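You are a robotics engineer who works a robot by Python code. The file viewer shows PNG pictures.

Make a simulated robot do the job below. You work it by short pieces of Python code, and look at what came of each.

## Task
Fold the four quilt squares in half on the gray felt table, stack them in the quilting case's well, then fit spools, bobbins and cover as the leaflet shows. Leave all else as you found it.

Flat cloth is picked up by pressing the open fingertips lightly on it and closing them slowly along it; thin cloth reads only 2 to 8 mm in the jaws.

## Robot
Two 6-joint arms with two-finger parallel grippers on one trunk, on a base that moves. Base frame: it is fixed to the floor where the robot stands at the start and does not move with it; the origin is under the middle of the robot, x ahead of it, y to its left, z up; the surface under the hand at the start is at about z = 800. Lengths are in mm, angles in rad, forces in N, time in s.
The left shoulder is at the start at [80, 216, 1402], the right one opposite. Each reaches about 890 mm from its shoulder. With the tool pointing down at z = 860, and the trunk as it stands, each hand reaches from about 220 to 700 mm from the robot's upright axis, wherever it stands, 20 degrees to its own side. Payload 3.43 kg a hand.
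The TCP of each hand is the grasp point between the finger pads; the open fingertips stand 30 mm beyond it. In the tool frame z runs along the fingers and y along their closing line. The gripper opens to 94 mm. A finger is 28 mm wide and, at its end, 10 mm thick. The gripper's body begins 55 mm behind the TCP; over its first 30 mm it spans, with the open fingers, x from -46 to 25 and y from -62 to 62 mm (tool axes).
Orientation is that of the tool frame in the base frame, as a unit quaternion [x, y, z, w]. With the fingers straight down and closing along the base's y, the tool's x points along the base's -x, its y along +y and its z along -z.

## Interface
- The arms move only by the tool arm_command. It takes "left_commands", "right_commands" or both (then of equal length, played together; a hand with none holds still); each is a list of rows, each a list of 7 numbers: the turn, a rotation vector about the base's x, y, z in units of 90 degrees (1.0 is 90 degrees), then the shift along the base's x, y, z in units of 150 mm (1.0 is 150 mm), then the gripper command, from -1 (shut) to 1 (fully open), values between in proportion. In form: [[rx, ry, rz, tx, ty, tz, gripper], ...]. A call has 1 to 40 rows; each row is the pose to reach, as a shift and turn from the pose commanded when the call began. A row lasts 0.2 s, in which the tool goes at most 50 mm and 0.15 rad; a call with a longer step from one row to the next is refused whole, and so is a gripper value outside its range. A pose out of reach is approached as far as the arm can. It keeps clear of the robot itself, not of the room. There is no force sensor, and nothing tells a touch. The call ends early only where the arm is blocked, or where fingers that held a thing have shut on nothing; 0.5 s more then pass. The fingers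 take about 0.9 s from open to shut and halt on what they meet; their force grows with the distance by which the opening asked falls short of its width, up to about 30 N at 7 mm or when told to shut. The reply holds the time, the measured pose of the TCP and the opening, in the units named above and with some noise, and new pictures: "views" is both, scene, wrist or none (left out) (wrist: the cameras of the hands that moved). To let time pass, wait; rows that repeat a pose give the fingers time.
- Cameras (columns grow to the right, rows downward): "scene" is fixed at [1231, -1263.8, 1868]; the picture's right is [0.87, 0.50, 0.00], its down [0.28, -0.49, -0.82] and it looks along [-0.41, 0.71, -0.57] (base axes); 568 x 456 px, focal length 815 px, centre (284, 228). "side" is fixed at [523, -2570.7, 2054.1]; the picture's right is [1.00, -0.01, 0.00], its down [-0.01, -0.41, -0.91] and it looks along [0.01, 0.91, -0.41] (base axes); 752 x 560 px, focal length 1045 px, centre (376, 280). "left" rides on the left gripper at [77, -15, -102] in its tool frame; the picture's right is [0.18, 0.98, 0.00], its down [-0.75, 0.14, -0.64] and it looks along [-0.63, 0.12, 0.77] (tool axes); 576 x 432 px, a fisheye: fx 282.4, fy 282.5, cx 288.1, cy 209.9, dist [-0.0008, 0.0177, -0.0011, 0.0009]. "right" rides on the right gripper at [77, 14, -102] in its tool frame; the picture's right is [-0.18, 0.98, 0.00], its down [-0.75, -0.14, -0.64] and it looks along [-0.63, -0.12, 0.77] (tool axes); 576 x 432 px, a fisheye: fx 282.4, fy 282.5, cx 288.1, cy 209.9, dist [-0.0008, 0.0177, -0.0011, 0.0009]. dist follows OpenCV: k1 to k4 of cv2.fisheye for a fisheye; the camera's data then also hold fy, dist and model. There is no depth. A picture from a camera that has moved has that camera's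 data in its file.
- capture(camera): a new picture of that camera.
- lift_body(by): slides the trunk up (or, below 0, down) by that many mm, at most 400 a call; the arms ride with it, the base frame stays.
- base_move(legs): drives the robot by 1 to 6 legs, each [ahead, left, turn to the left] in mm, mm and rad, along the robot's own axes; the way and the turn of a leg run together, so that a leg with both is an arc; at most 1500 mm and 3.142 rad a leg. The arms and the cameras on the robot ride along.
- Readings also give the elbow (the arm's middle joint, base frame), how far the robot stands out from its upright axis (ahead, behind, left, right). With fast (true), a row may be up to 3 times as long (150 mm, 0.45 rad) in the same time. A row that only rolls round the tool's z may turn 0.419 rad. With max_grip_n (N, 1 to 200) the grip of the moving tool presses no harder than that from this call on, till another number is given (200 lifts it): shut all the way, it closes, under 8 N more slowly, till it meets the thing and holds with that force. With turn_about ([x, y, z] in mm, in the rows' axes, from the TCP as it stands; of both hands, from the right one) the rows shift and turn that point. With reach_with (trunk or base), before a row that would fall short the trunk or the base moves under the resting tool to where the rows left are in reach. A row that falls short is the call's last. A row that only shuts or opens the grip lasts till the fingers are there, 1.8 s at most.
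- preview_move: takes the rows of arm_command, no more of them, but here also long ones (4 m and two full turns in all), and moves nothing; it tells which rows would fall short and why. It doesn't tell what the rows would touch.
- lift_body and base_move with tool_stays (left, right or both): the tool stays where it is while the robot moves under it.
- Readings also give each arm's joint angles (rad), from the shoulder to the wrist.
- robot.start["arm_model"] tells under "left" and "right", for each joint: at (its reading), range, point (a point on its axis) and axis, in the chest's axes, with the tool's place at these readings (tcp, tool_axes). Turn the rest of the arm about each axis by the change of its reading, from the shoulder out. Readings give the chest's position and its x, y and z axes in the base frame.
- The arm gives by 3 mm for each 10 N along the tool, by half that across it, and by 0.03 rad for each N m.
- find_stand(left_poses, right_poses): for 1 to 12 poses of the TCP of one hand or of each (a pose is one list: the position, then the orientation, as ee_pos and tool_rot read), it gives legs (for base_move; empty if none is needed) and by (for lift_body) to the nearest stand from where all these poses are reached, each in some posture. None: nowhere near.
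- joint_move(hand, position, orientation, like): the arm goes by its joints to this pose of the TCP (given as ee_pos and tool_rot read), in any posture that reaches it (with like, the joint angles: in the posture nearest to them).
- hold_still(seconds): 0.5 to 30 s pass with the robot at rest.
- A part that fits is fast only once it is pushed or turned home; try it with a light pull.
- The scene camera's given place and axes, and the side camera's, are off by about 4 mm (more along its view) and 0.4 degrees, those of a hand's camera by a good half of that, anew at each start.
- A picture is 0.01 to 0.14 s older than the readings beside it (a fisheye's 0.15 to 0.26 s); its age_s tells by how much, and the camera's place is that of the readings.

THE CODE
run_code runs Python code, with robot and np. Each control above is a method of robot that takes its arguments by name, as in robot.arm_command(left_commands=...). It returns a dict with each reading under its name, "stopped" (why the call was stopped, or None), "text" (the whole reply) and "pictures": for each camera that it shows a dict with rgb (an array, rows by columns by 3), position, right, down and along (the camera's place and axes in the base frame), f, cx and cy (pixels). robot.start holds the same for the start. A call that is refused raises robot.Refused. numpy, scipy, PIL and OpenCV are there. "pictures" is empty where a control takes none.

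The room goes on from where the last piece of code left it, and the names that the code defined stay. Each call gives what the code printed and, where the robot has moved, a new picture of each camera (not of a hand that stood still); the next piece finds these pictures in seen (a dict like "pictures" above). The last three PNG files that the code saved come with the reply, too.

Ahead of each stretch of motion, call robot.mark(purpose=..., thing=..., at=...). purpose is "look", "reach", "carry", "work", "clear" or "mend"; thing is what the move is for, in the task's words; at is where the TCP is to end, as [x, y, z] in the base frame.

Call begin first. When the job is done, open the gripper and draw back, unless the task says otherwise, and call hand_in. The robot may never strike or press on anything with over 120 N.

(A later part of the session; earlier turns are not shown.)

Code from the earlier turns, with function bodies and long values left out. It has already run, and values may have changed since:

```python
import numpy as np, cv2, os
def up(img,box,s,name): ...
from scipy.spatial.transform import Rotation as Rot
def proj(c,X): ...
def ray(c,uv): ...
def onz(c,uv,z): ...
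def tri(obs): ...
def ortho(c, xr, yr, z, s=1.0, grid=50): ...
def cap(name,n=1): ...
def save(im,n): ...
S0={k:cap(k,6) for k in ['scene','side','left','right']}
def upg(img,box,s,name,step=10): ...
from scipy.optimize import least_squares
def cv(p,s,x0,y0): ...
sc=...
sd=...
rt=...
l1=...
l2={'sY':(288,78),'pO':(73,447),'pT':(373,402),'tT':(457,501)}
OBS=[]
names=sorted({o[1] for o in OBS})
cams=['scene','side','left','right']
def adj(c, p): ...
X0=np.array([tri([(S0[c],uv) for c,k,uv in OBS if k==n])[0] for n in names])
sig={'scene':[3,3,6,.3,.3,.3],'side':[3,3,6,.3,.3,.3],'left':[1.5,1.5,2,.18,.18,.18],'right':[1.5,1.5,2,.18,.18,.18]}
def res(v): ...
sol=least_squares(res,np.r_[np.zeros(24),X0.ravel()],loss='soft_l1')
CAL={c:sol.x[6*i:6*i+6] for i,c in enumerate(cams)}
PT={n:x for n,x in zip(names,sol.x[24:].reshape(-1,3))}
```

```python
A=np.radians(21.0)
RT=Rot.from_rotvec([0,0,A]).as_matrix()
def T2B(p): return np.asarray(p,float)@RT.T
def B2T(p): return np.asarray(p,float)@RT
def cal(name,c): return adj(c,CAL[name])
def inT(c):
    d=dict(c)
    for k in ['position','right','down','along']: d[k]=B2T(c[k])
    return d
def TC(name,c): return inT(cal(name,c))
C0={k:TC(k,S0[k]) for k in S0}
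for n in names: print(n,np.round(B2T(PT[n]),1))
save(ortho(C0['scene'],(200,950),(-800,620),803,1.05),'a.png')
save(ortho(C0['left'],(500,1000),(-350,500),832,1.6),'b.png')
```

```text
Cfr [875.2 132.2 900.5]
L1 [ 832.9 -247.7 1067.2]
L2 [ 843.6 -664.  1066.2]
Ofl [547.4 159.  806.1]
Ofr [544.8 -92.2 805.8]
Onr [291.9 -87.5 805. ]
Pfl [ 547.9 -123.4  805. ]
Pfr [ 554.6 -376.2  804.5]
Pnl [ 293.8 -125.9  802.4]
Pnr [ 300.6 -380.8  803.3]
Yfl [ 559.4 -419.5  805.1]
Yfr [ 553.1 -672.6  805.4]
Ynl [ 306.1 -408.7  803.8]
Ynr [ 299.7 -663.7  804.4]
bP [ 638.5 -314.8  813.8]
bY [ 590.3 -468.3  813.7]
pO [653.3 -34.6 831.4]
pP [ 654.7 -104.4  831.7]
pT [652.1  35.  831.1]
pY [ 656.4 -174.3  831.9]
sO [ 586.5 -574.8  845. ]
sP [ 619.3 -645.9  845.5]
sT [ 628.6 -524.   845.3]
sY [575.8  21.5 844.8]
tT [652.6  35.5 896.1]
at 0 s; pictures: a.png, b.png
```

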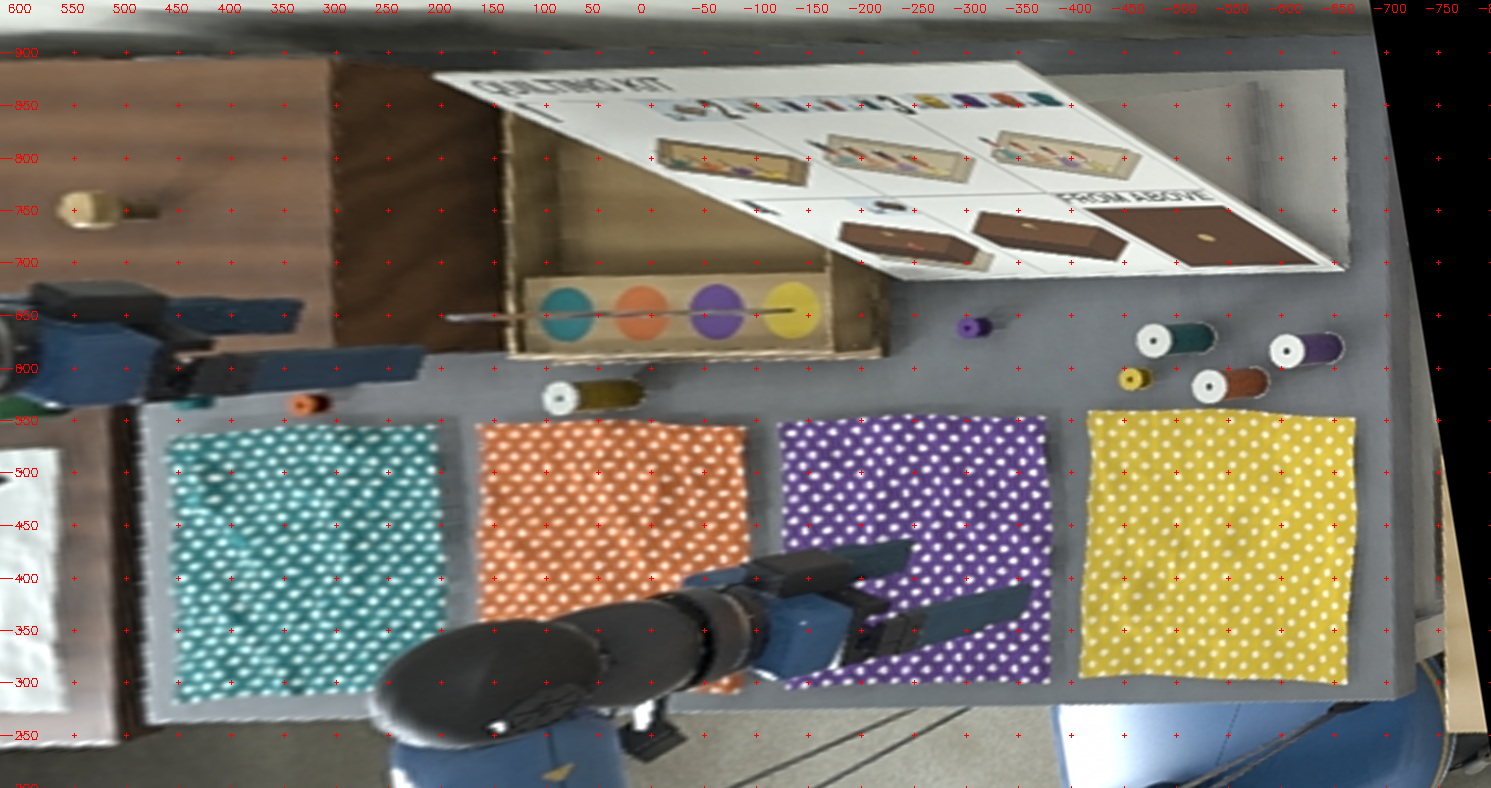

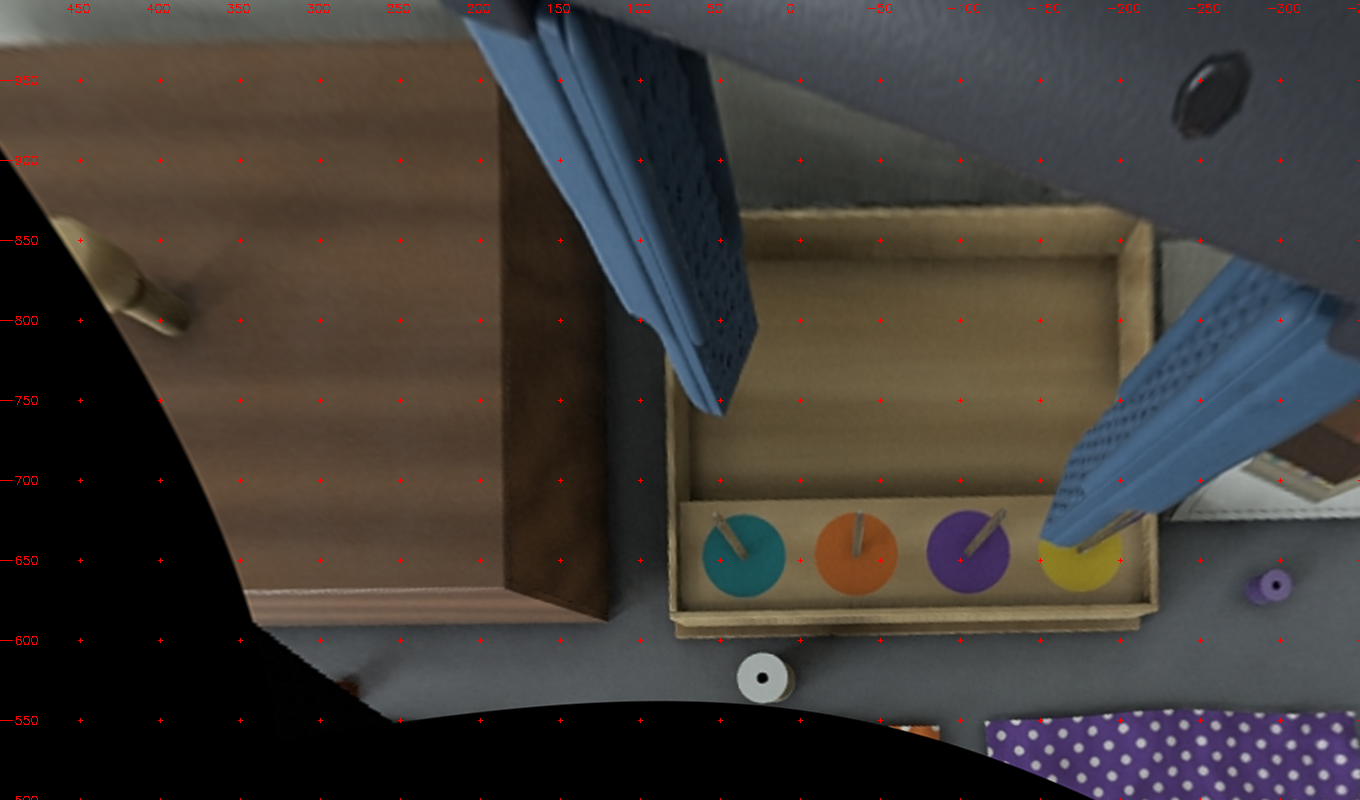

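```python
upg(S0['side']['rgb'],(20,0,380,560),2.4,'a.png',step=20)
upg(S0['scene']['rgb'],(0,0,260,456),2.8,'b.png',step=20)
```

```text
at 0 s; pictures: a.png, b.png
```

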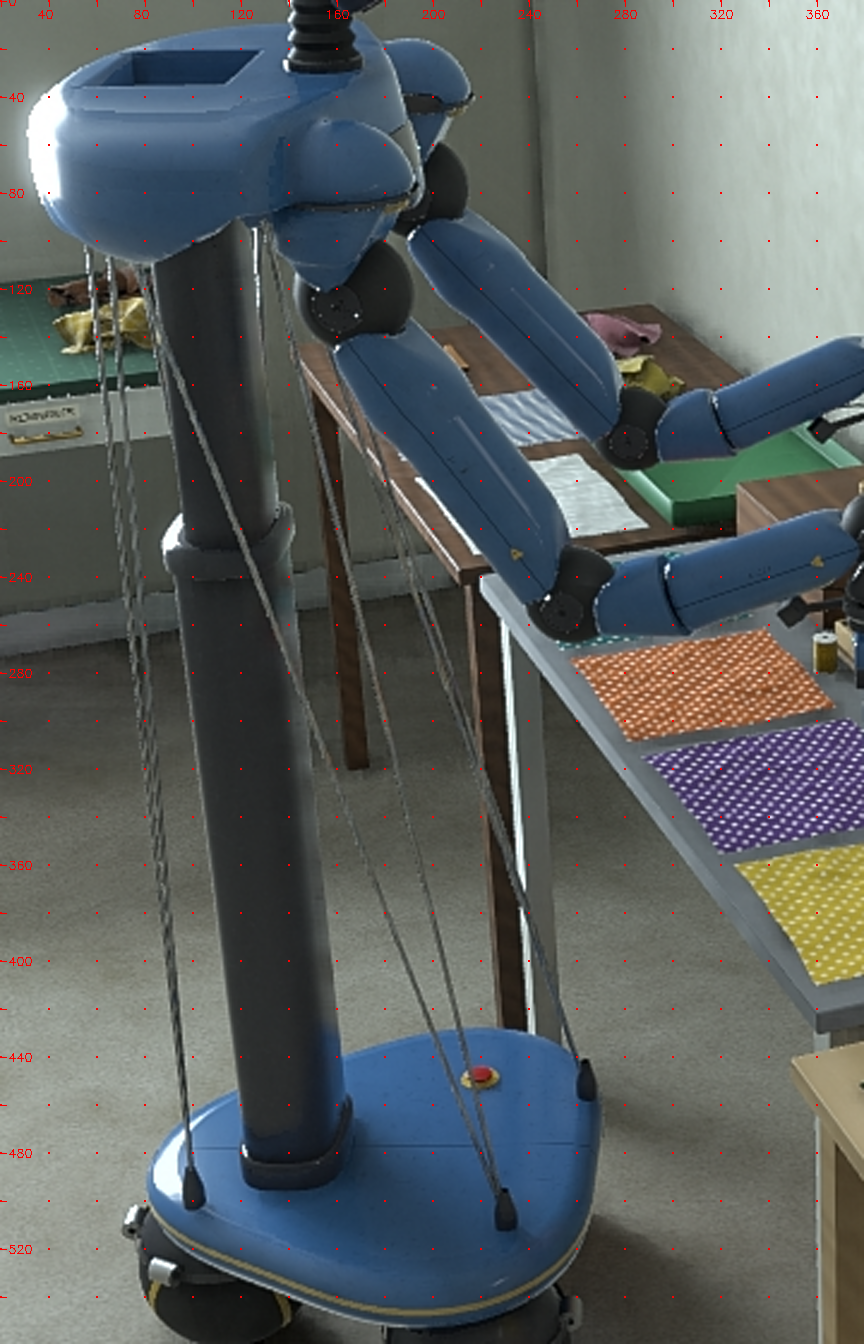

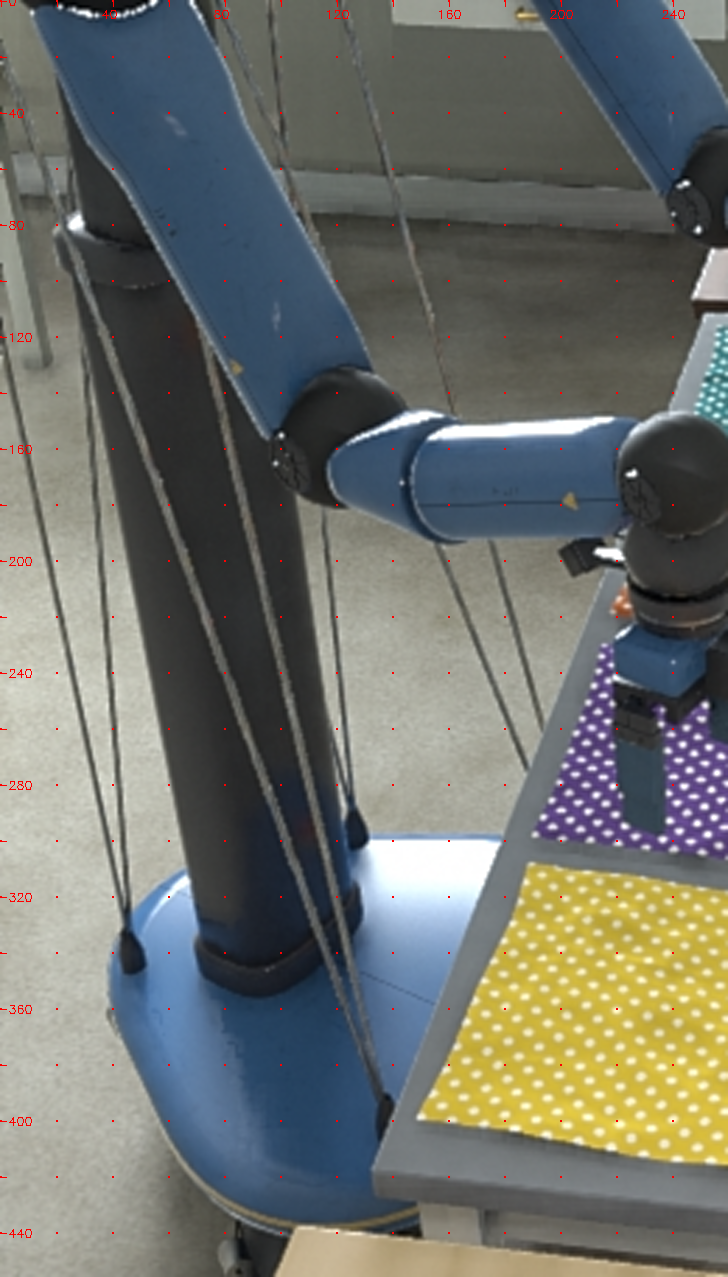

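```python
A=np.radians(22.0)
RT=Rot.from_rotvec([0,0,A]).as_matrix()
C0={k:TC(k,S0[k]) for k in S0}
cs,cd=cal('scene',S0['scene']),cal('side',S0['side'])
print('anchor FR',tri([(cs,np.array([137.5,399])),(cd,np.array([230.5,504]))]))
print('anchor back',tri([(cs,np.array([46.5,340])),(cd,np.array([100,495]))]))
print('anchor FL',onz(cd,np.array([264,450]),310))
print('base right tip',onz(cd,np.array([205,545]),230),'base left',onz(cd,np.array([220,429]),280),'front',onz(cd,np.array([270,470]),250))
print('estop',onz(cd,np.array([220,448]),310))
for n in names: print(n,np.round(B2T(PT[n]),1))
AM=robot.start['arm_model']
def fk_chest(h,q):
    m=AM[h];R=np.eye(3);t=np.zeros(3);pts=[]
    for i in range(7):
        p=np.array(m['point'][i]);ax=np.array(m['axis'][i])
        pts.append(R@p+t)
        if i==2: continue
        ax=ax/np.linalg.norm(ax)
        Ri=Rot.from_rotvec(ax*(q[i]-m['at'][i])).as_matrix()
        t=t+R@(p-Ri@p);R=R@Ri
    ta=np.array(m['tool_axes']).T
    U,_,Vt=np.linalg.svd(ta);ta=U@Vt
    return R@np.array(m['tcp'])+t,R@ta,np.array(pts)
IDX=[0,1,3,4,5,6]
def ik_chest(h,p,R,q0):
    rg=np.array(AM[h]['range'])[IDX]
    def f(x):
        q=np.zeros(7);q[IDX]=x;pp,RR,_=fk_chest(h,q)
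        return np.r_[pp-p,200*Rot.from_matrix(RR@R.T).as_rotvec()]
    x0=np.clip(np.array(q0)[IDX],rg[:,0]+1e-4,rg[:,1]-1e-4)
    s=least_squares(f,x0,bounds=(rg[:,0],rg[:,1]))
    q=np.zeros(7);q[IDX]=s.x
    return q,np.linalg.norm(s.fun)
RDOWN=np.diag([-1.,1,-1])
def ori(yaw=0,tilt=0,side=0):
    # table frame: yaw about z (deg), then tilt (fingers toward +u), side (fingers toward +v)
    return (Rot.from_rotvec([np.radians(side),0,0])*Rot.from_rotvec([0,-np.radians(tilt),0])*Rot.from_rotvec([0,0,np.radians(yaw)])).as_matrix()@RDOWN
def ikT(h,tip,R,stand,q0=None):
    # stand: (u,v,chest z), heading = table
    p=np.array(tip,float)-30*R[:,2]-np.array(stand,float)
    if q0 is None: q0=AM[h]['at']
    q,e=ik_chest(h,p,R,q0);pts=fk_chest(h,q)[2]+np.array(stand)
    return q,e,pts
np.set_printoptions(suppress=True,precision=2,linewidth=170)
for z in [1402,1300,1200]:
  for su in [-100,0,80]:
    for nm,tip,t in [('near',(305,100,802),0),('near45',(305,100,802),45),('far',(540,100,802),0),('wellhi',(720,80,960),20),('well',(835,80,815),30),('well15',(835,80,815),15),('peg',(653,60,900),0)]:
        q,e,pts=ikT('left',tip,ori(-90,t),(su,0,z))
        print(z,su,nm,q,round(e,1),'elbow',pts[3].round(),'wrist',pts[5].round())
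```

```text
622059  77.73019412 310.        ]
base right tip [  90.2160718  -261.50306601  230.        ] base left [ 73.95372634 244.76338383 280.        ] front [243.59118886  60.77876083 250.        ]
estop [ 94.14543593  91.38002441 310.        ]
Cfr [877.3 116.9 900.5]
L1 [ 828.5 -262.2 1067.2]
L2 [ 831.9 -678.6 1066.2]
Ofl [550.1 149.4 806.1]
Ofr [ 543.1 -101.7  805.8]
Onr [290.3 -92.6 805. ]
Pfl [ 545.7 -133.   805. ]
Pfr [ 548.  -385.8  804.5]
Pnl [ 291.6 -131.   802.4]
Pnr [ 293.9 -386.   803.3]
Yfl [ 552.  -429.2  805.1]
Yfr [ 541.3 -682.1  805.4]
Ynl [ 298.9 -414.   803.8]
Ynr [ 288.  -668.8  804.4]
bP [ 632.9 -325.9  813.8]
bY [ 582.  -478.5  813.7]
pO [652.6 -46.  831.4]
pP [ 652.8 -115.8  831.7]
pT [652.6  23.6 831.1]
pY [ 653.3 -185.7  831.9]
sO [ 576.4 -584.9  845. ]
sP [ 607.9 -656.6  845.5]
sT [ 619.3 -534.9  845.3]
sY [576.1  11.4 844.8]
tT [653.2  24.1 896.1]
1402 -100 near [-0.34 -0.03  0.    1.71  0.   -1.68 -1.23] 0.0 elbow [   4.  207. 1039.] wrist [ 305.  100. 1037.]
1402 -100 near45 [-0.63 -0.41  0.    1.82 -0.6  -0.83 -0.66] 0.0 elbow [-110.  281. 1055.] wrist [139. 100. 968.]
1402 -100 far [-0.2   0.79  0.    0.46  0.   -1.25 -1.37] 0.0 elbow [ 256.  159. 1172.] wrist [ 540.  100. 1037.]
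1402 -100 wellhi [-0.2   1.14  0.    0.22 -0.08 -0.96 -1.34] 19.8 elbow [ 317.  147. 1285.] wrist [ 614.   86. 1181.]
1402 -100 well [-0.17  0.95  0.    0.22 -0.12 -0.43 -1.32] 145.7 elbow [ 291.  161. 1221.] wrist [ 564.  114. 1062.]
1402 -100 well15 [-0.17  0.98  0.    0.22 -0.05 -0.59 -1.38] 168.8 elbow [ 297.  163. 1232.] wrist [ 576.  116. 1083.]
1402 -100 peg [-0.23  1.08  0.    0.22  0.   -1.16 -1.34] 41.9 elbow [ 308.  140. 1265.] wrist [ 597.   73. 1145.]
1402 0 near [-0.47 -0.28  0.    1.95  0.   -1.66 -1.1 ] 0.0 elbow [  21.  246. 1044.] wrist [ 305.  100. 1037.]
1402 0 near45 [-1.1  -0.59  0.    1.92 -0.8  -1.07 -0.17] 0.0 elbow [   3.  367. 1080.] wrist [139. 100. 968.]
1402 0 far [-0.25  0.34  0.    1.23  0.   -1.57 -1.32] 0.0 elbow [ 232.  177. 1074.] wrist [ 540.  100. 1037.]
1402 0 wellhi [-0.24  0.69  0.    1.11 -0.08 -1.46 -1.34] 0.0 elbow [ 331.  155. 1145.] wrist [ 640.   80. 1181.]
1402 0 well [-0.2   0.91  0.    0.22 -0.16 -0.5  -1.26] 66.2 elbow [ 382.  154. 1209.] wrist [ 647.   99. 1039.]
1402 0 well15 [-0.19  0.95  0.    0.22 -0.06 -0.69 -1.35] 91.9 elbow [ 391.  156. 1223.] wrist [ 664.  103. 1065.]
1402 0 peg [-0.27  0.76  0.    0.84  0.   -1.6  -1.31] 0.0 elbow [ 346.  143. 1164.] wrist [ 653.   60. 1135.]
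1402 80 near [-0.67 -0.48  0.    2.08  0.   -1.61 -0.9 ] 0.0 elbow [  56.  299. 1063.] wrist [ 305.  100. 1037.]
1402 80 near45 [-1.75 -0.62  0.    1.93 -0.77 -1.51  0.31] 0.0 elbow [ 192.  393. 1085.] wrist [139. 100. 968.]
1402 80 far [-0.3   0.11  0.    1.54  0.   -1.66 -1.28] 0.0 elbow [ 234.  193. 1046.] wrist [ 540.  100. 1037.]
1402 80 wellhi [-0.28  0.45  0.    1.52 -0.09 -1.63 -1.32] 0.0 elbow [ 344.  164. 1092.] wrist [ 640.   80. 1181.]
1402 80 well [-0.24  0.88  0.    0.22 -0.21 -0.58 -1.19] 5.9 elbow [ 453.  145. 1199.] wrist [ 711.   82. 1020.]
1402 80 well15 [-0.22  0.93  0.    0.22 -0.07 -0.8  -1.32] 33.8 elbow [ 465.  149. 1215.] wrist [ 733.   90. 1051.]
1402 80 peg [-0.31  0.48  0.    1.32  0.   -1.8  -1.27] 0.0 elbow [ 350.  156. 1098.] wrist [ 653.   60. 1135.]
1300 -100 near [-0.34  0.01  0.    1.99  0.   -2.   -1.23] 0.0 elbow [ 18. 202. 938.] wrist [ 305.  100. 1037.]
1300 -100 near45 [-0.63 -0.45  0.    2.17 -0.49 -1.09 -0.86] 0.0 elbow [-120.  288.  957.] wrist [139. 100. 968.]
1300 -100 far [-0.2   0.66  0.    1.02  0.   -1.68 -1.37] 0.0 elbow [ 227.  165. 1038.] wrist [ 540.  100. 1037.]
1300 -100 wellhi [-0.2   1.29  0.    0.22 -0.07 -1.17 -1.35] 0.2 elbow [ 331.  143. 1237.] wrist [ 639.   80. 1181.]
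1300 -100 well [-0.18  1.06  0.    0.22 -0.12 -0.56 -1.34] 103.0 elbow [ 309.  157. 1157.] wrist [ 599.  106. 1031.]
1300 -100 well15 [-0.17  1.1   0.    0.22 -0.05 -0.73 -1.39] 131.4 elbow [ 315.  160. 1169.] wrist [ 609.  110. 1055.]
1300 -100 peg [-0.23  1.23  0.    0.22  0.   -1.38 -1.34] 18.9 elbow [ 324.  136. 1214.] wrist [ 627.   66. 1138.]
1300 0 near [-0.47 -0.24  0.    2.24  0.   -2.   -1.1 ] 0.0 elbow [ 34. 239. 940.] wrist [ 305.  100. 1037.]
1300 0 near45 [-1.1  -0.65  0.    2.27 -0.72 -1.28 -0.38] 0.0 elbow [ -6. 384. 989.] wrist [139. 100. 968.]
1300 0 far [-0.25  0.36  0.    1.53  0.   -1.89 -1.32] 0.0 elbow [236. 176. 974.] wrist [ 540.  100. 1037.]
1300 0 wellhi [-0.24  0.77  0.    1.29 -0.08 -1.72 -1.36] 0.0 elbow [ 350.  150. 1065.] wrist [ 640.   80. 1181.]
1300 0 well [-0.21  1.05  0.    0.22 -0.15 -0.7  -1.28] 22.6 elbow [ 405.  147. 1151.] wrist [ 691.   87. 1021.]
1300 0 well15 [-0.19  1.09  0.    0.22 -0.05 -0.89 -1.36] 54.6 elbow [ 412.  151. 1166.] wrist [ 704.   95. 1048.]
1300 0 peg [-0.27  0.78  0.    1.11  0.   -1.9  -1.31] 0.0 elbow [ 351.  142. 1069.] wrist [ 653.   60. 1135.]
1300 80 near [-0.67 -0.45  0.    2.39  0.   -1.94 -0.9 ] 0.0 elbow [ 63. 293. 958.] wrist [ 305.  100. 1037.]
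1300 80 near45 [-1.75 -0.69  0.    2.28 -0.78 -1.72  0.11] 0.0 elbow [195. 413. 996.] wrist [139. 100. 968.]
1300 80 far [-0.3   0.15  0.    1.82  0.   -1.97 -1.28] 0.0 elbow [246. 189. 947.] wrist [ 540.  100. 1037.]
1300 80 wellhi [-0.28  0.57  0.    1.67 -0.1  -1.9  -1.34] 0.0 elbow [ 377.  154. 1014.] wrist [ 640.   80. 1181.]
1300 80 well [-0.24  0.67  0.    0.94 -0.13 -1.11 -1.3 ] 0.0 elbow [ 408.  155. 1040.] wrist [ 718.   80. 1019.]
1300 80 well15 [-0.22  0.98  0.    0.43 -0.06 -1.15 -1.34] 0.0 elbow [ 474.  146. 1130.] wrist [ 774.   80. 1042.]
1300 80 peg [-0.31  0.53  0.    1.54  0.   -2.01 -1.26] 16.9 elbow [ 365.  151. 1006.] wrist [ 648.   61. 1125.]
1200 -100 near [-0.34 -0.02  0.    2.26  0.   -2.01 -1.23] 53.5 elbow [  6. 206. 837.] wrist [ 264.  115. 1003.]
1200 -100 near45 [-0.63 -0.38  0.    2.45 -0.44 -1.4  -1.02] 0.0 elbow [-101.  275.  850.] wrist [139. 100. 968.]
1200 -100 far [-0.2   0.71  0.    1.25  0.   -1.96 -1.37] 0.0 elbow [239. 162. 950.] wrist [ 540.  100. 1037.]
1200 -100 wellhi [-0.2   1.28  0.    0.56 -0.07 -1.5  -1.37] 0.0 elbow [ 330.  144. 1132.] wrist [ 640.   80. 1181.]
1200 -100 well [-0.18  1.19  0.    0.22 -0.11 -0.71 -1.35] 73.3 elbow [ 325.  154. 1101.] wrist [ 628.  100. 1015.]
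1200 -100 well15 [-0.17  1.23  0.    0.22 -0.04 -0.88 -1.39] 106.2 elbow [ 329.  157. 1114.] wrist [ 635.  105. 1038.]
1200 -100 peg [-0.23  1.37  0.    0.22  0.   -1.57 -1.34] 7.2 elbow [ 333.  134. 1166.] wrist [ 643.   62. 1135.]
1200 0 near [-0.47 -0.3   0.    2.52  0.   -2.01 -1.1 ] 50.7 elbow [ 17. 248. 843.] wrist [ 261.  122. 1006.]
1200 0 near45 [-1.1  -0.61  0.    2.57 -0.69 -1.54 -0.6 ] 1.3 elbow [ -0. 374. 882.] wrist [139.  99. 967.]
1200 0 far [-0.25  0.38  0.    1.75  0.   -2.01 -1.32] 33.1 elbow [245. 174. 878.] wrist [ 524.  104. 1017.]
1200 0 wellhi [-0.24  0.91  0.    1.36 -0.09 -1.92 -1.38] 0.0 elbow [ 379.  143. 1006.] wrist [ 640.   80. 1181.]
1200 0 well [-0.21  1.06  0.    0.51 -0.12 -1.06 -1.33] 0.0 elbow [ 407.  146. 1056.] wrist [ 718.   80. 1019.]
1200 0 well15 [-0.19  1.23  0.    0.22 -0.05 -1.1  -1.37] 30.9 elbow [ 427.  148. 1116.] wrist [ 733.   89. 1041.]
1200 0 peg [-0.27  0.9   0.    1.17  0.   -2.01 -1.31] 27.6 elbow [ 375.  135. 1003.] wrist [ 661.   58. 1121.]
1200 80 near [-0.67 -0.44  0.    2.57  0.   -2.01 -0.9 ] 49.7 elbow [ 66. 290. 856.] wrist [292. 110. 993.]
1200 80 near45 [-1.76 -0.65  0.    2.57 -0.86 -1.96 -0.13] 5.7 elbow [196. 401. 889.] wrist [136.  96. 962.]
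1200 80 far [-0.3   0.14  0.    2.08  0.   -2.01 -1.28] 49.1 elbow [242. 191. 846.] wrist [ 506.  110. 1006.]
1200 80 wellhi [-0.28  0.69  0.    1.75 -0.12 -2.01 -1.37] 24.3 elbow [408. 145. 944.] wrist [ 632.   80. 1163.]
1200 80 well [-0.24  0.7   0.    1.21 -0.12 -1.4  -1.34] 0.0 elbow [415. 154. 948.] wrist [ 718.   80. 1019.]
1200 80 well15 [-0.22  0.92  0.    0.86 -0.06 -1.53 -1.36] 0.0 elbow [ 463.  149. 1011.] wrist [ 774.   80. 1042.]
1200 80 peg [-0.31  0.56  0.    1.71 -0.   -2.01 -1.26] 70.6 elbow [374. 148. 914.] wrist [ 627.   68. 1092.]
at 0 s; pictures: none, as the robot has not moved
```

```python
ST=dict(robot.start)
def upd(r):
    global ST
    for k,v in r.items():
        if k not in('pictures','text'): ST[k]=v
    if r.get('stopped'): print('STOPPED:',r['stopped'])
    return r
def stand():
    x,y,h=ST['robot x, y, heading'];p=B2T([x,y,0]);return np.array([p[0],p[1],ST['chest position'][2]]),np.degrees(h-A)
def drive(u,v,**kw):
    x,y,h=ST['robot x, y, heading'];g=T2B([u,v,0])
    th=A-h;d=Rot.from_rotvec([0,0,-h]).apply(g-np.array([x,y,0]))[:2]
    if abs(th)>0.02:
        V=np.array([[np.sin(th),-(1-np.cos(th))],[1-np.cos(th),np.sin(th)]])/th
        d=np.linalg.solve(V,d)
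    r=upd(robot.base_move(legs=[[float(d[0]),float(d[1]),float(th)]],**kw))
    print('stand',stand());return r
def pose(h):
    R=RT.T@Rot.from_quat(ST[h+'_tool_rot']).as_matrix();p=B2T(ST[h+'_ee_pos'])
    return p+30*R[:,2],R
def show():
    for h in['left','right']:
        p,R=pose(h);print(h,'tip',p.round(1),'z',R[:,2].round(3),'x',R[:,0].round(3),'open',ST[h+'_opening'],'q',ST[h+'_joint angles'])
    print('t',ST['time_s'],'stand',stand())
def mark(purpose,thing,tipT):
    robot.mark(purpose=purpose,thing=thing,at=[float(x) for x in T2B(np.array(tipT,float)+[0,0,30])])
for k,p in {'Tfr':(733,267),'Tfl':(750,111),'Tnl':(443,93)}.items(): print(k,onz(C0['scene'],cv(p,3.5,130,90),804.5))
print('bO',onz(C0['scene'],cv((772,187),3.5,130,90),813.7))
mark('reach','teal quilt square',(415,415,802))
r=drive(-80,322)
show()
```

```text
Tfr [550.63 194.58 804.5 ]
Tfl [542.59 447.65 804.5 ]
Tnl [290.   443.61 804.5 ]
bO [570.81 304.88 813.7 ]
stand (array([ -78.02,  318.63, 1402.1 ]), np.float64(-0.3994911235679634))
left tip [534.9 504.4 983.3] z [ 0.  0. -1.] x [-1.    0.01 -0.  ] open 94.0 q [-0.044, 0.581, 0.0, 1.422, 0.0, -2.002, 0.042]
right tip [500.7  26.1 943.1] z [-0.  0. -1.] x [-1.  0.  0.] open 94.0 q [0.14, 0.475, 0.0, 1.475, 0.0, -1.95, -0.141]
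t 2.7 stand (array([ -78.02,  318.63, 1402.1 ]), np.float64(-0.3994911235679634))
at 3 s; pictures: scene, right, left, side
```

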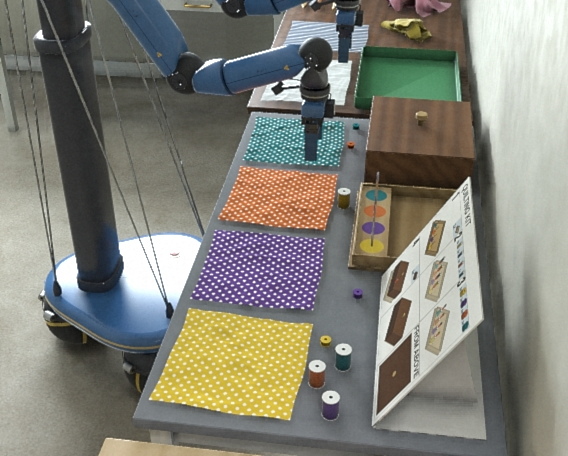

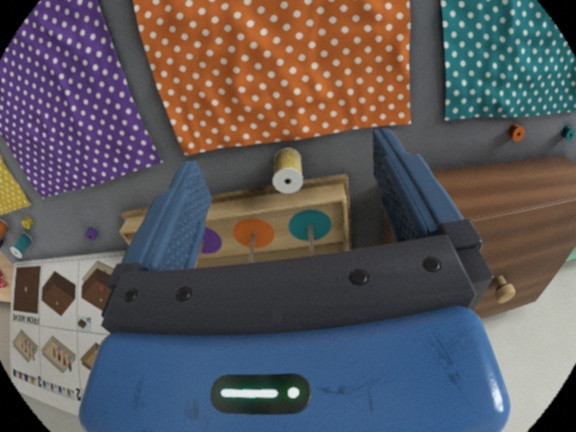

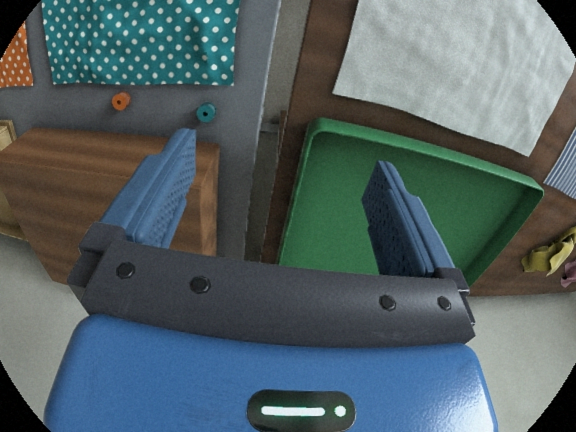

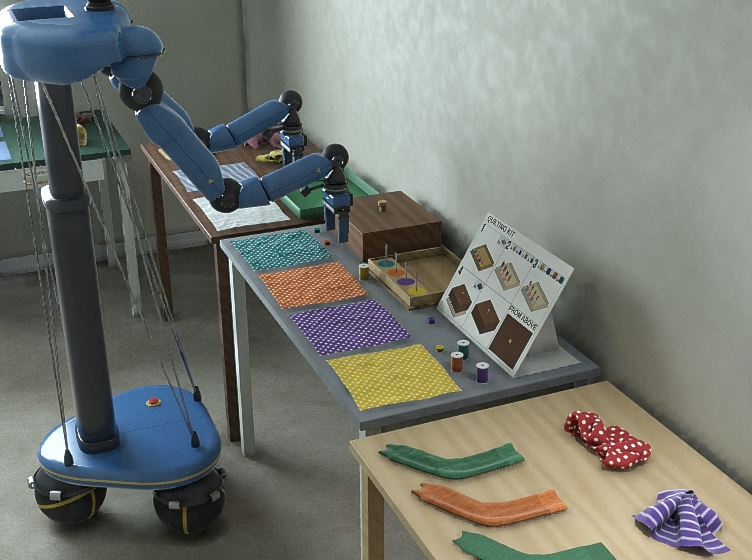

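```python
S1={k:cap(k,6) for k in ['scene','side','left','right']}
C1={k:TC(k,S1[k]) for k in S1}
save(ortho(C1['scene'],(230,700),(-750,520),804.5,1.15),'a.png')
a=ortho(C1['right'],(380,700),(-450,520),804.5,1.5);b=ortho(C1['left'],(380,700),(-450,520),804.5,1.5)
save(np.vstack([a,b]),'b.png')
# leaflet rectified
def rect(c,o,ex,ey,W,H,s):
    X,Y=np.meshgrid(np.arange(0,W,1/s),np.arange(0,H,1/s))
    P=np.array(o)+X[...,None]*np.array(ex)+Y[...,None]*np.array(ey)
    uv=proj(c,P).astype(np.float32);return cv2.remap(c['rgb'],uv[...,0],uv[...,1],cv2.INTER_CUBIC)
o=B2T(PT['L1']);ex=B2T(PT['L2'])-o;ex/=np.linalg.norm(ex);ey=np.array([680-829,0,803-1067.]);ey/=np.linalg.norm(ey)
save(np.vstack([np.hstack([rect(C1[k],o,ex,ey,420,305,1.7) for k in['right','side']]),np.hstack([rect(C1['scene'],o,ex,ey,420,305,1.7),rect(C0['left'],o,ex,ey,420,305,1.7)])]),'c.png')
```

```text
at 3 s; pictures: a.png, b.png, c.png
```

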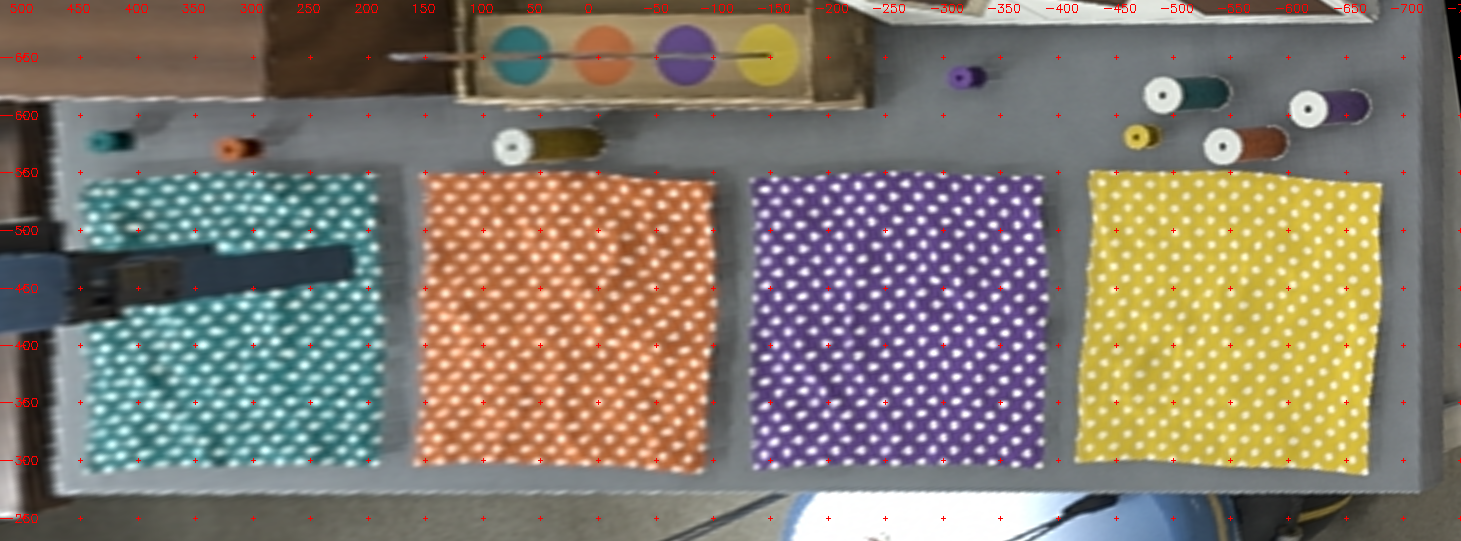

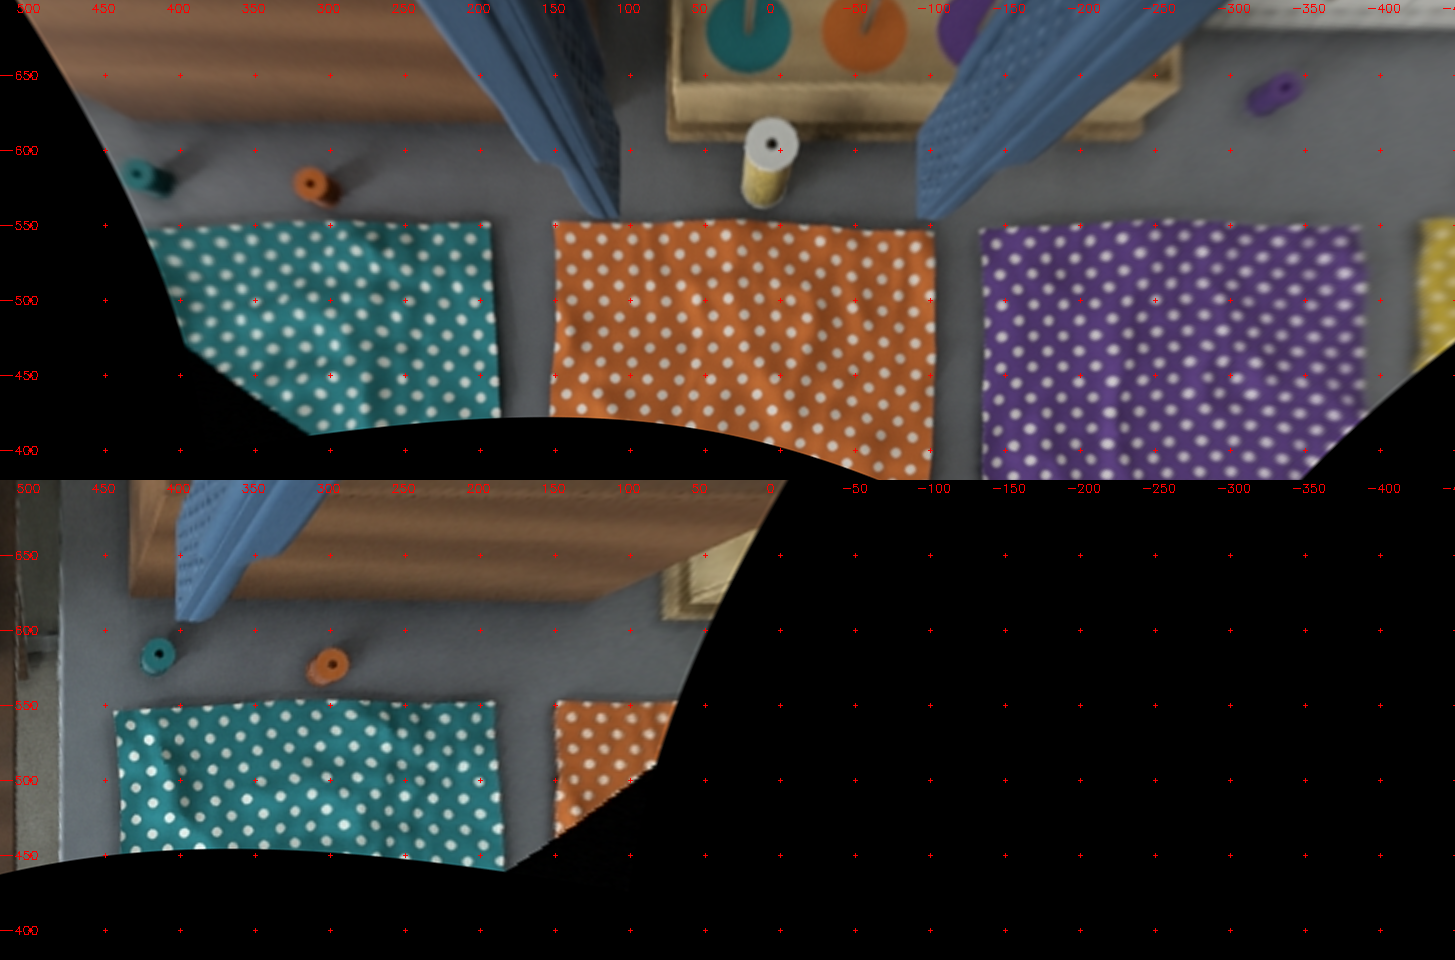

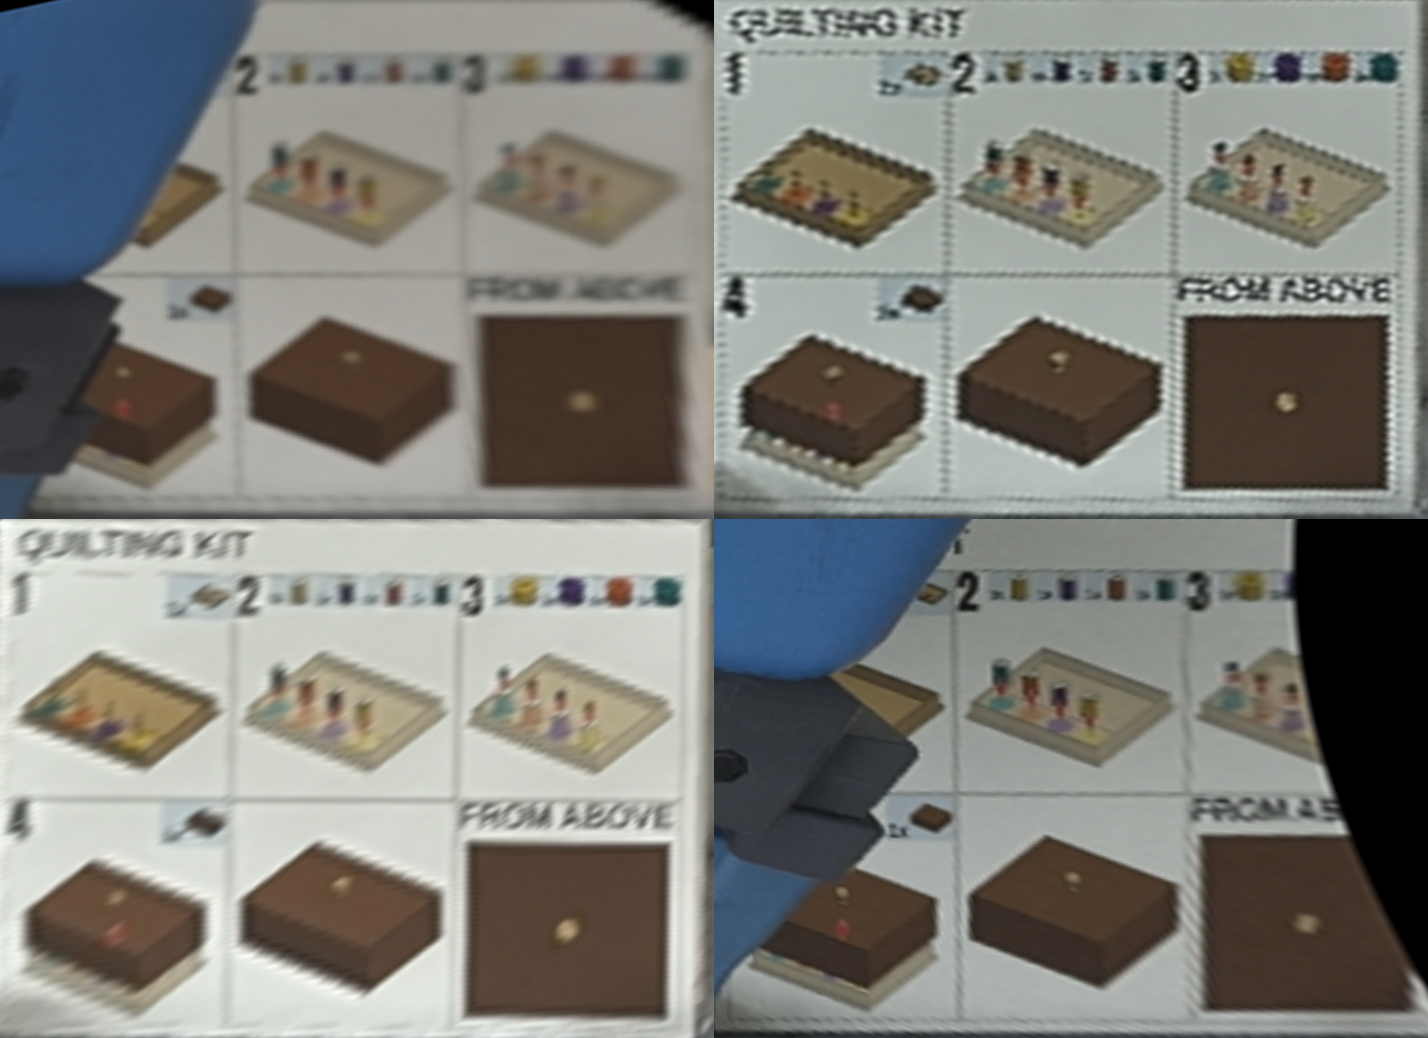

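```python
from scipy.interpolate import PchipInterpolator
CMD={};GR={'left':94.,'right':94.}
def sync(hs=('left','right')):
    for h in hs: CMD[h]=pose(h)
sync()
def build(h,wps,smooth=True):
    # wps: list of (tip, R, opening, nrows); returns per-row (tip,R,open)
    p0,R0=CMD[h];t=[0];V=[np.r_[p0,0,0,0]];G=[GR[h]];Rl=R0
    for p,R,g,n in wps:
        if R is None: R=Rl
        Rl=R
        if p is None: p=V[-1][:3]
        t.append(t[-1]+n);V.append(np.r_[p,Rot.from_matrix(R@R0.T).as_rotvec()]);G.append(G[-1] if g is None else g)
    V=np.array(V);k=np.arange(1,t[-1]+1)
    if smooth and len(t)>2: W=PchipInterpolator(t,V)(k)
    else: W=np.stack([np.interp(k,t,V[:,i]) for i in range(6)],1)
    g=np.interp(k,t,G)
    return [(w[:3],Rot.from_rotvec(w[3:]).as_matrix()@R0,gg) for w,gg in zip(W,g)]
def torows(h,seq):
    p0,R0=CMD[h];c0=p0-30*R0[:,2];rows=[]
    for p,R,g in seq:
        rv=T2B(Rot.from_matrix(R@R0.T).as_rotvec())/(np.pi/2);d=T2B(p-30*R[:,2]-c0)/150
        rows.append([float(x) for x in np.r_[rv,d,np.clip(g/47-1,-1,1)]])
    return rows
def steps(rows):
    a=np.vstack([np.zeros(7),rows]);d=np.linalg.norm(np.diff(a[:,3:6],axis=0),axis=1)*150
    R=Rot.from_rotvec(a[:,:3]*np.pi/2);r=(R[1:]*R[:-1].inv()).magnitude()
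    return round(d.max(),1),round(r.max(),3)
def move(left=None,right=None,smooth=True,preview=False,views='none',**kw):
    seqs={h:build(h,w,smooth) for h,w in(('left',left),('right',right)) if w is not None}
    n=max(len(s) for s in seqs.values())
    for h in seqs: seqs[h]+=[seqs[h][-1]]*(n-len(seqs[h]))
    args={h+'_commands':torows(h,s) for h,s in seqs.items()}
    if preview:
        print(n,{k:steps(v) for k,v in args.items()});r=robot.preview_move(**args);print(r['text']);return r
    if views!='none': kw['views']=views
    r=upd(robot.arm_command(**args,**kw))
    for h,s in seqs.items():
        GR[h]=s[-1][2];CMD[h]=(np.array(s[-1][0]),s[-1][1])
        print(h,'cmd',CMD[h][0].round(1),'meas-cmd',(pose(h)[0]-CMD[h][0]).round(1),'rot err',np.degrees(Rot.from_matrix(pose(h)[1]@CMD[h][1].T).as_rotvec()).round(2),'open',ST[h+'_opening'])
    if r.get('stopped'): print(r['text'])
    return r
RV=ori(-90)
L=[((419,410,845),RV,44,12)];R_=[((424,220,845),RV,44,12)]
move(L,R_,preview=True)
```

```text
12 {'left_commands': (np.float64(17.0), np.float64(0.13)), 'right_commands': (np.float64(19.2), np.float64(0.131))}
every row is in reach
at 3 s; pictures: scene, side
```

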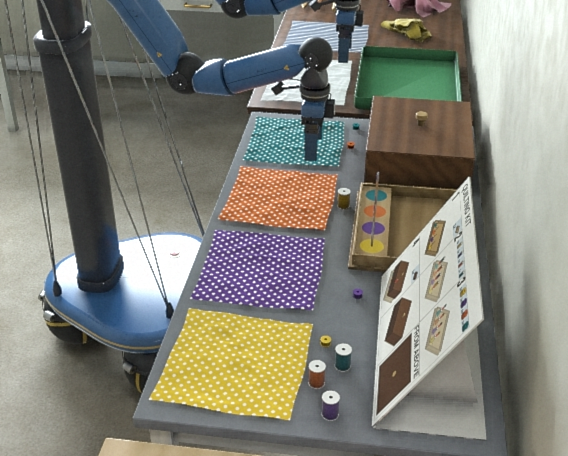

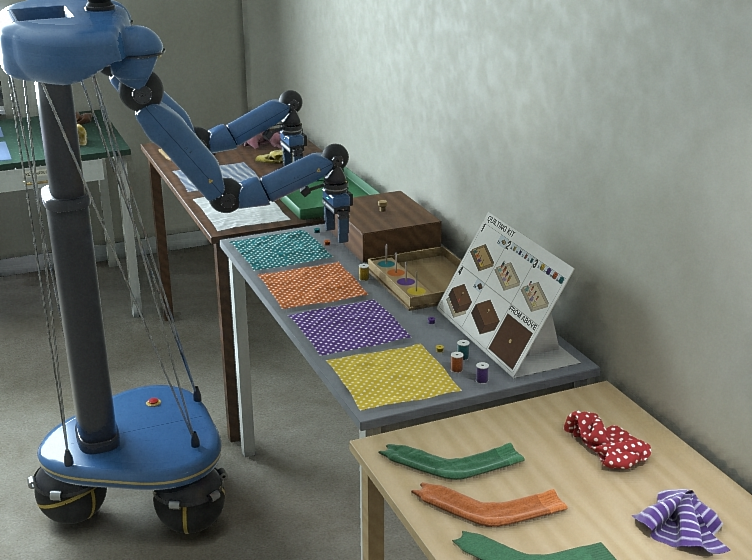

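```python
mark('reach','teal quilt square',(419,410,802))
move(L,R_);show()
def look(hs=('left','right'),n=3):
    raw={k:cap(k,n) for k in hs};LOG.append(raw);return {k:TC(k,raw[k]) for k in hs}
LOG=[S0,S1]
C2=look()
a=ortho(C2['left'],(260,600),(150,480),804.5,2);b=ortho(C2['right'],(260,600),(150,480),804.5,2)
save(np.hstack([a,b]),'a.png')
```

```text
left cmd [419. 410. 845.] meas-cmd [-1.4  3.   0.4] rot err [ 0.16  0.38 -0.08] open 43.8
right cmd [424. 220. 845.] meas-cmd [-1.6  2.1  1.5] rot err [-0.06  0.09 -0.24] open 44.2
left tip [417.6 413.  845.4] z [-0.01  0.   -1.  ] x [0. 1. 0.] open 43.8 q [-0.276, 0.225, 0.0, 1.536, -0.002, -1.766, -1.292]
right tip [422.4 222.1 846.5] z [-0. -0. -1.] x [ 0.  1. -0.] open 44.2 q [-0.281, 0.241, 0.0, 1.515, 0.0, -1.759, 1.852]
t 5.7 stand (array([ -78.26,  319.91, 1402.2 ]), np.float64(-0.45678690308104575))
at 6 s; pictures: scene, right, left, side, a.png
```

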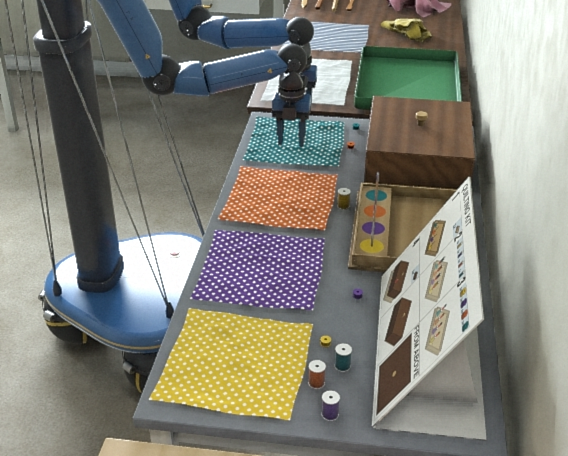

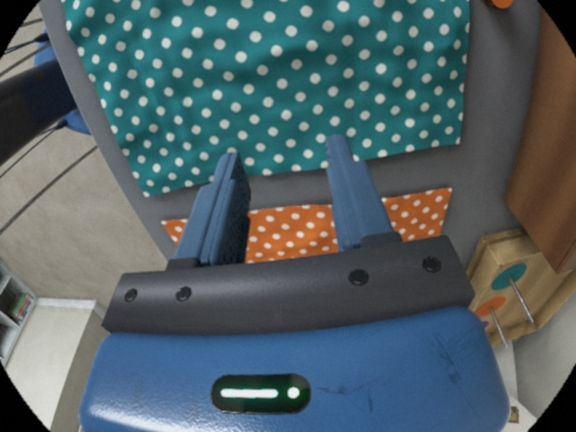

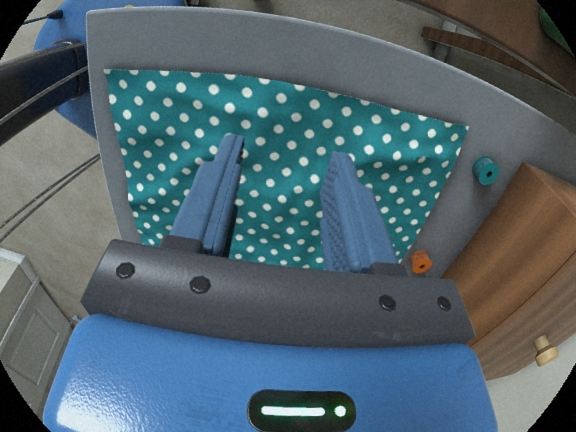

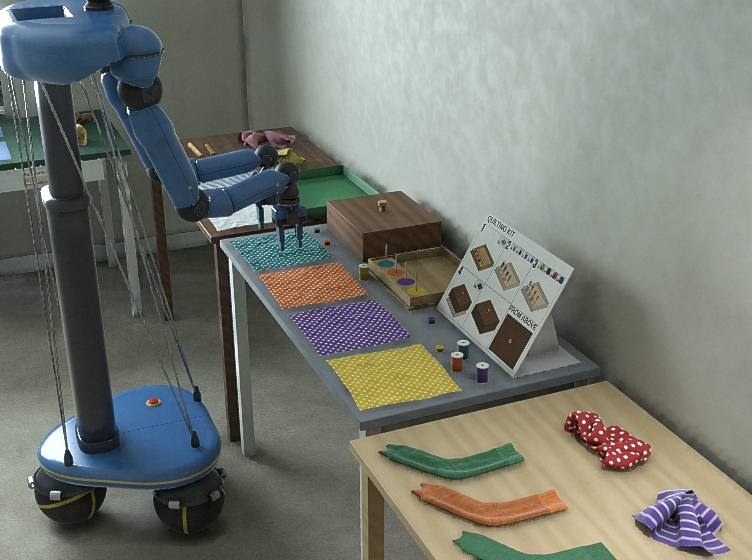

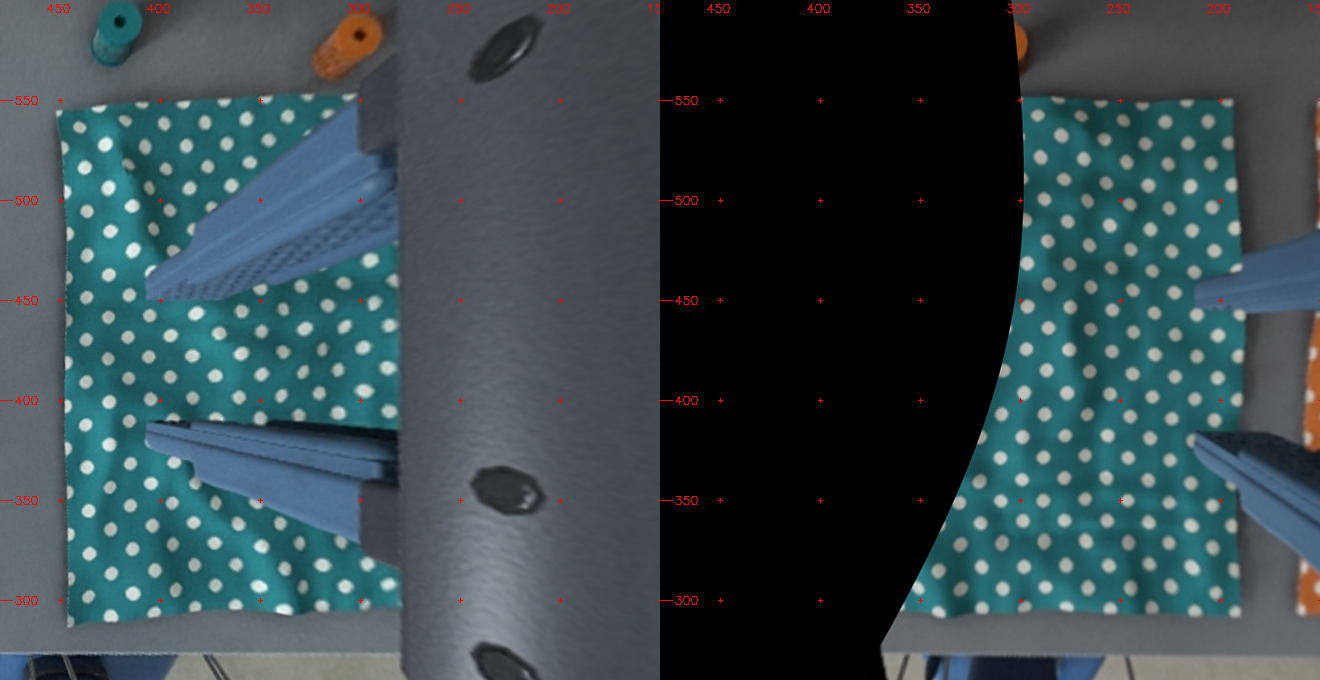

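```python
rs=[robot.capture(camera='left') for i in range(10)]
print(rs[0].keys())
for r in rs[:6]: print(r.get('left_ee_pos'),r['pictures']['left']['position'],r['pictures']['left']['along'].round(4)*1000,r.get('robot x, y, heading'),r.get('time_s'))
print(np.std([r['pictures']['left']['position'] for r in rs],0))
upg(LOG[2]['left']['rgb'],(80,0,576,380),2.8,'a.png')
upg(LOG[2]['right']['rgb'],(120,0,576,380),2.8,'b.png')
```

```text
dict_keys(['stopped', 'text', 'taken', 'pictures'])
None [192.3 604.9 978. ] [ 341.  -541.7 -768.3] None None
None [192.3 604.9 978. ] [ 341.  -541.7 -768.3] None None
None [192.3 604.9 978. ] [ 341.  -541.7 -768.3] None None
None [192.3 604.9 978. ] [ 341.  -541.7 -768.3] None None
None [192.3 604.9 978. ] [ 341.  -541.7 -768.3] None None
None [192.3 604.9 978. ] [ 341.  -541.7 -768.3] None None
[0. 0. 0.]
at 6 s; pictures: a.png, b.png
```

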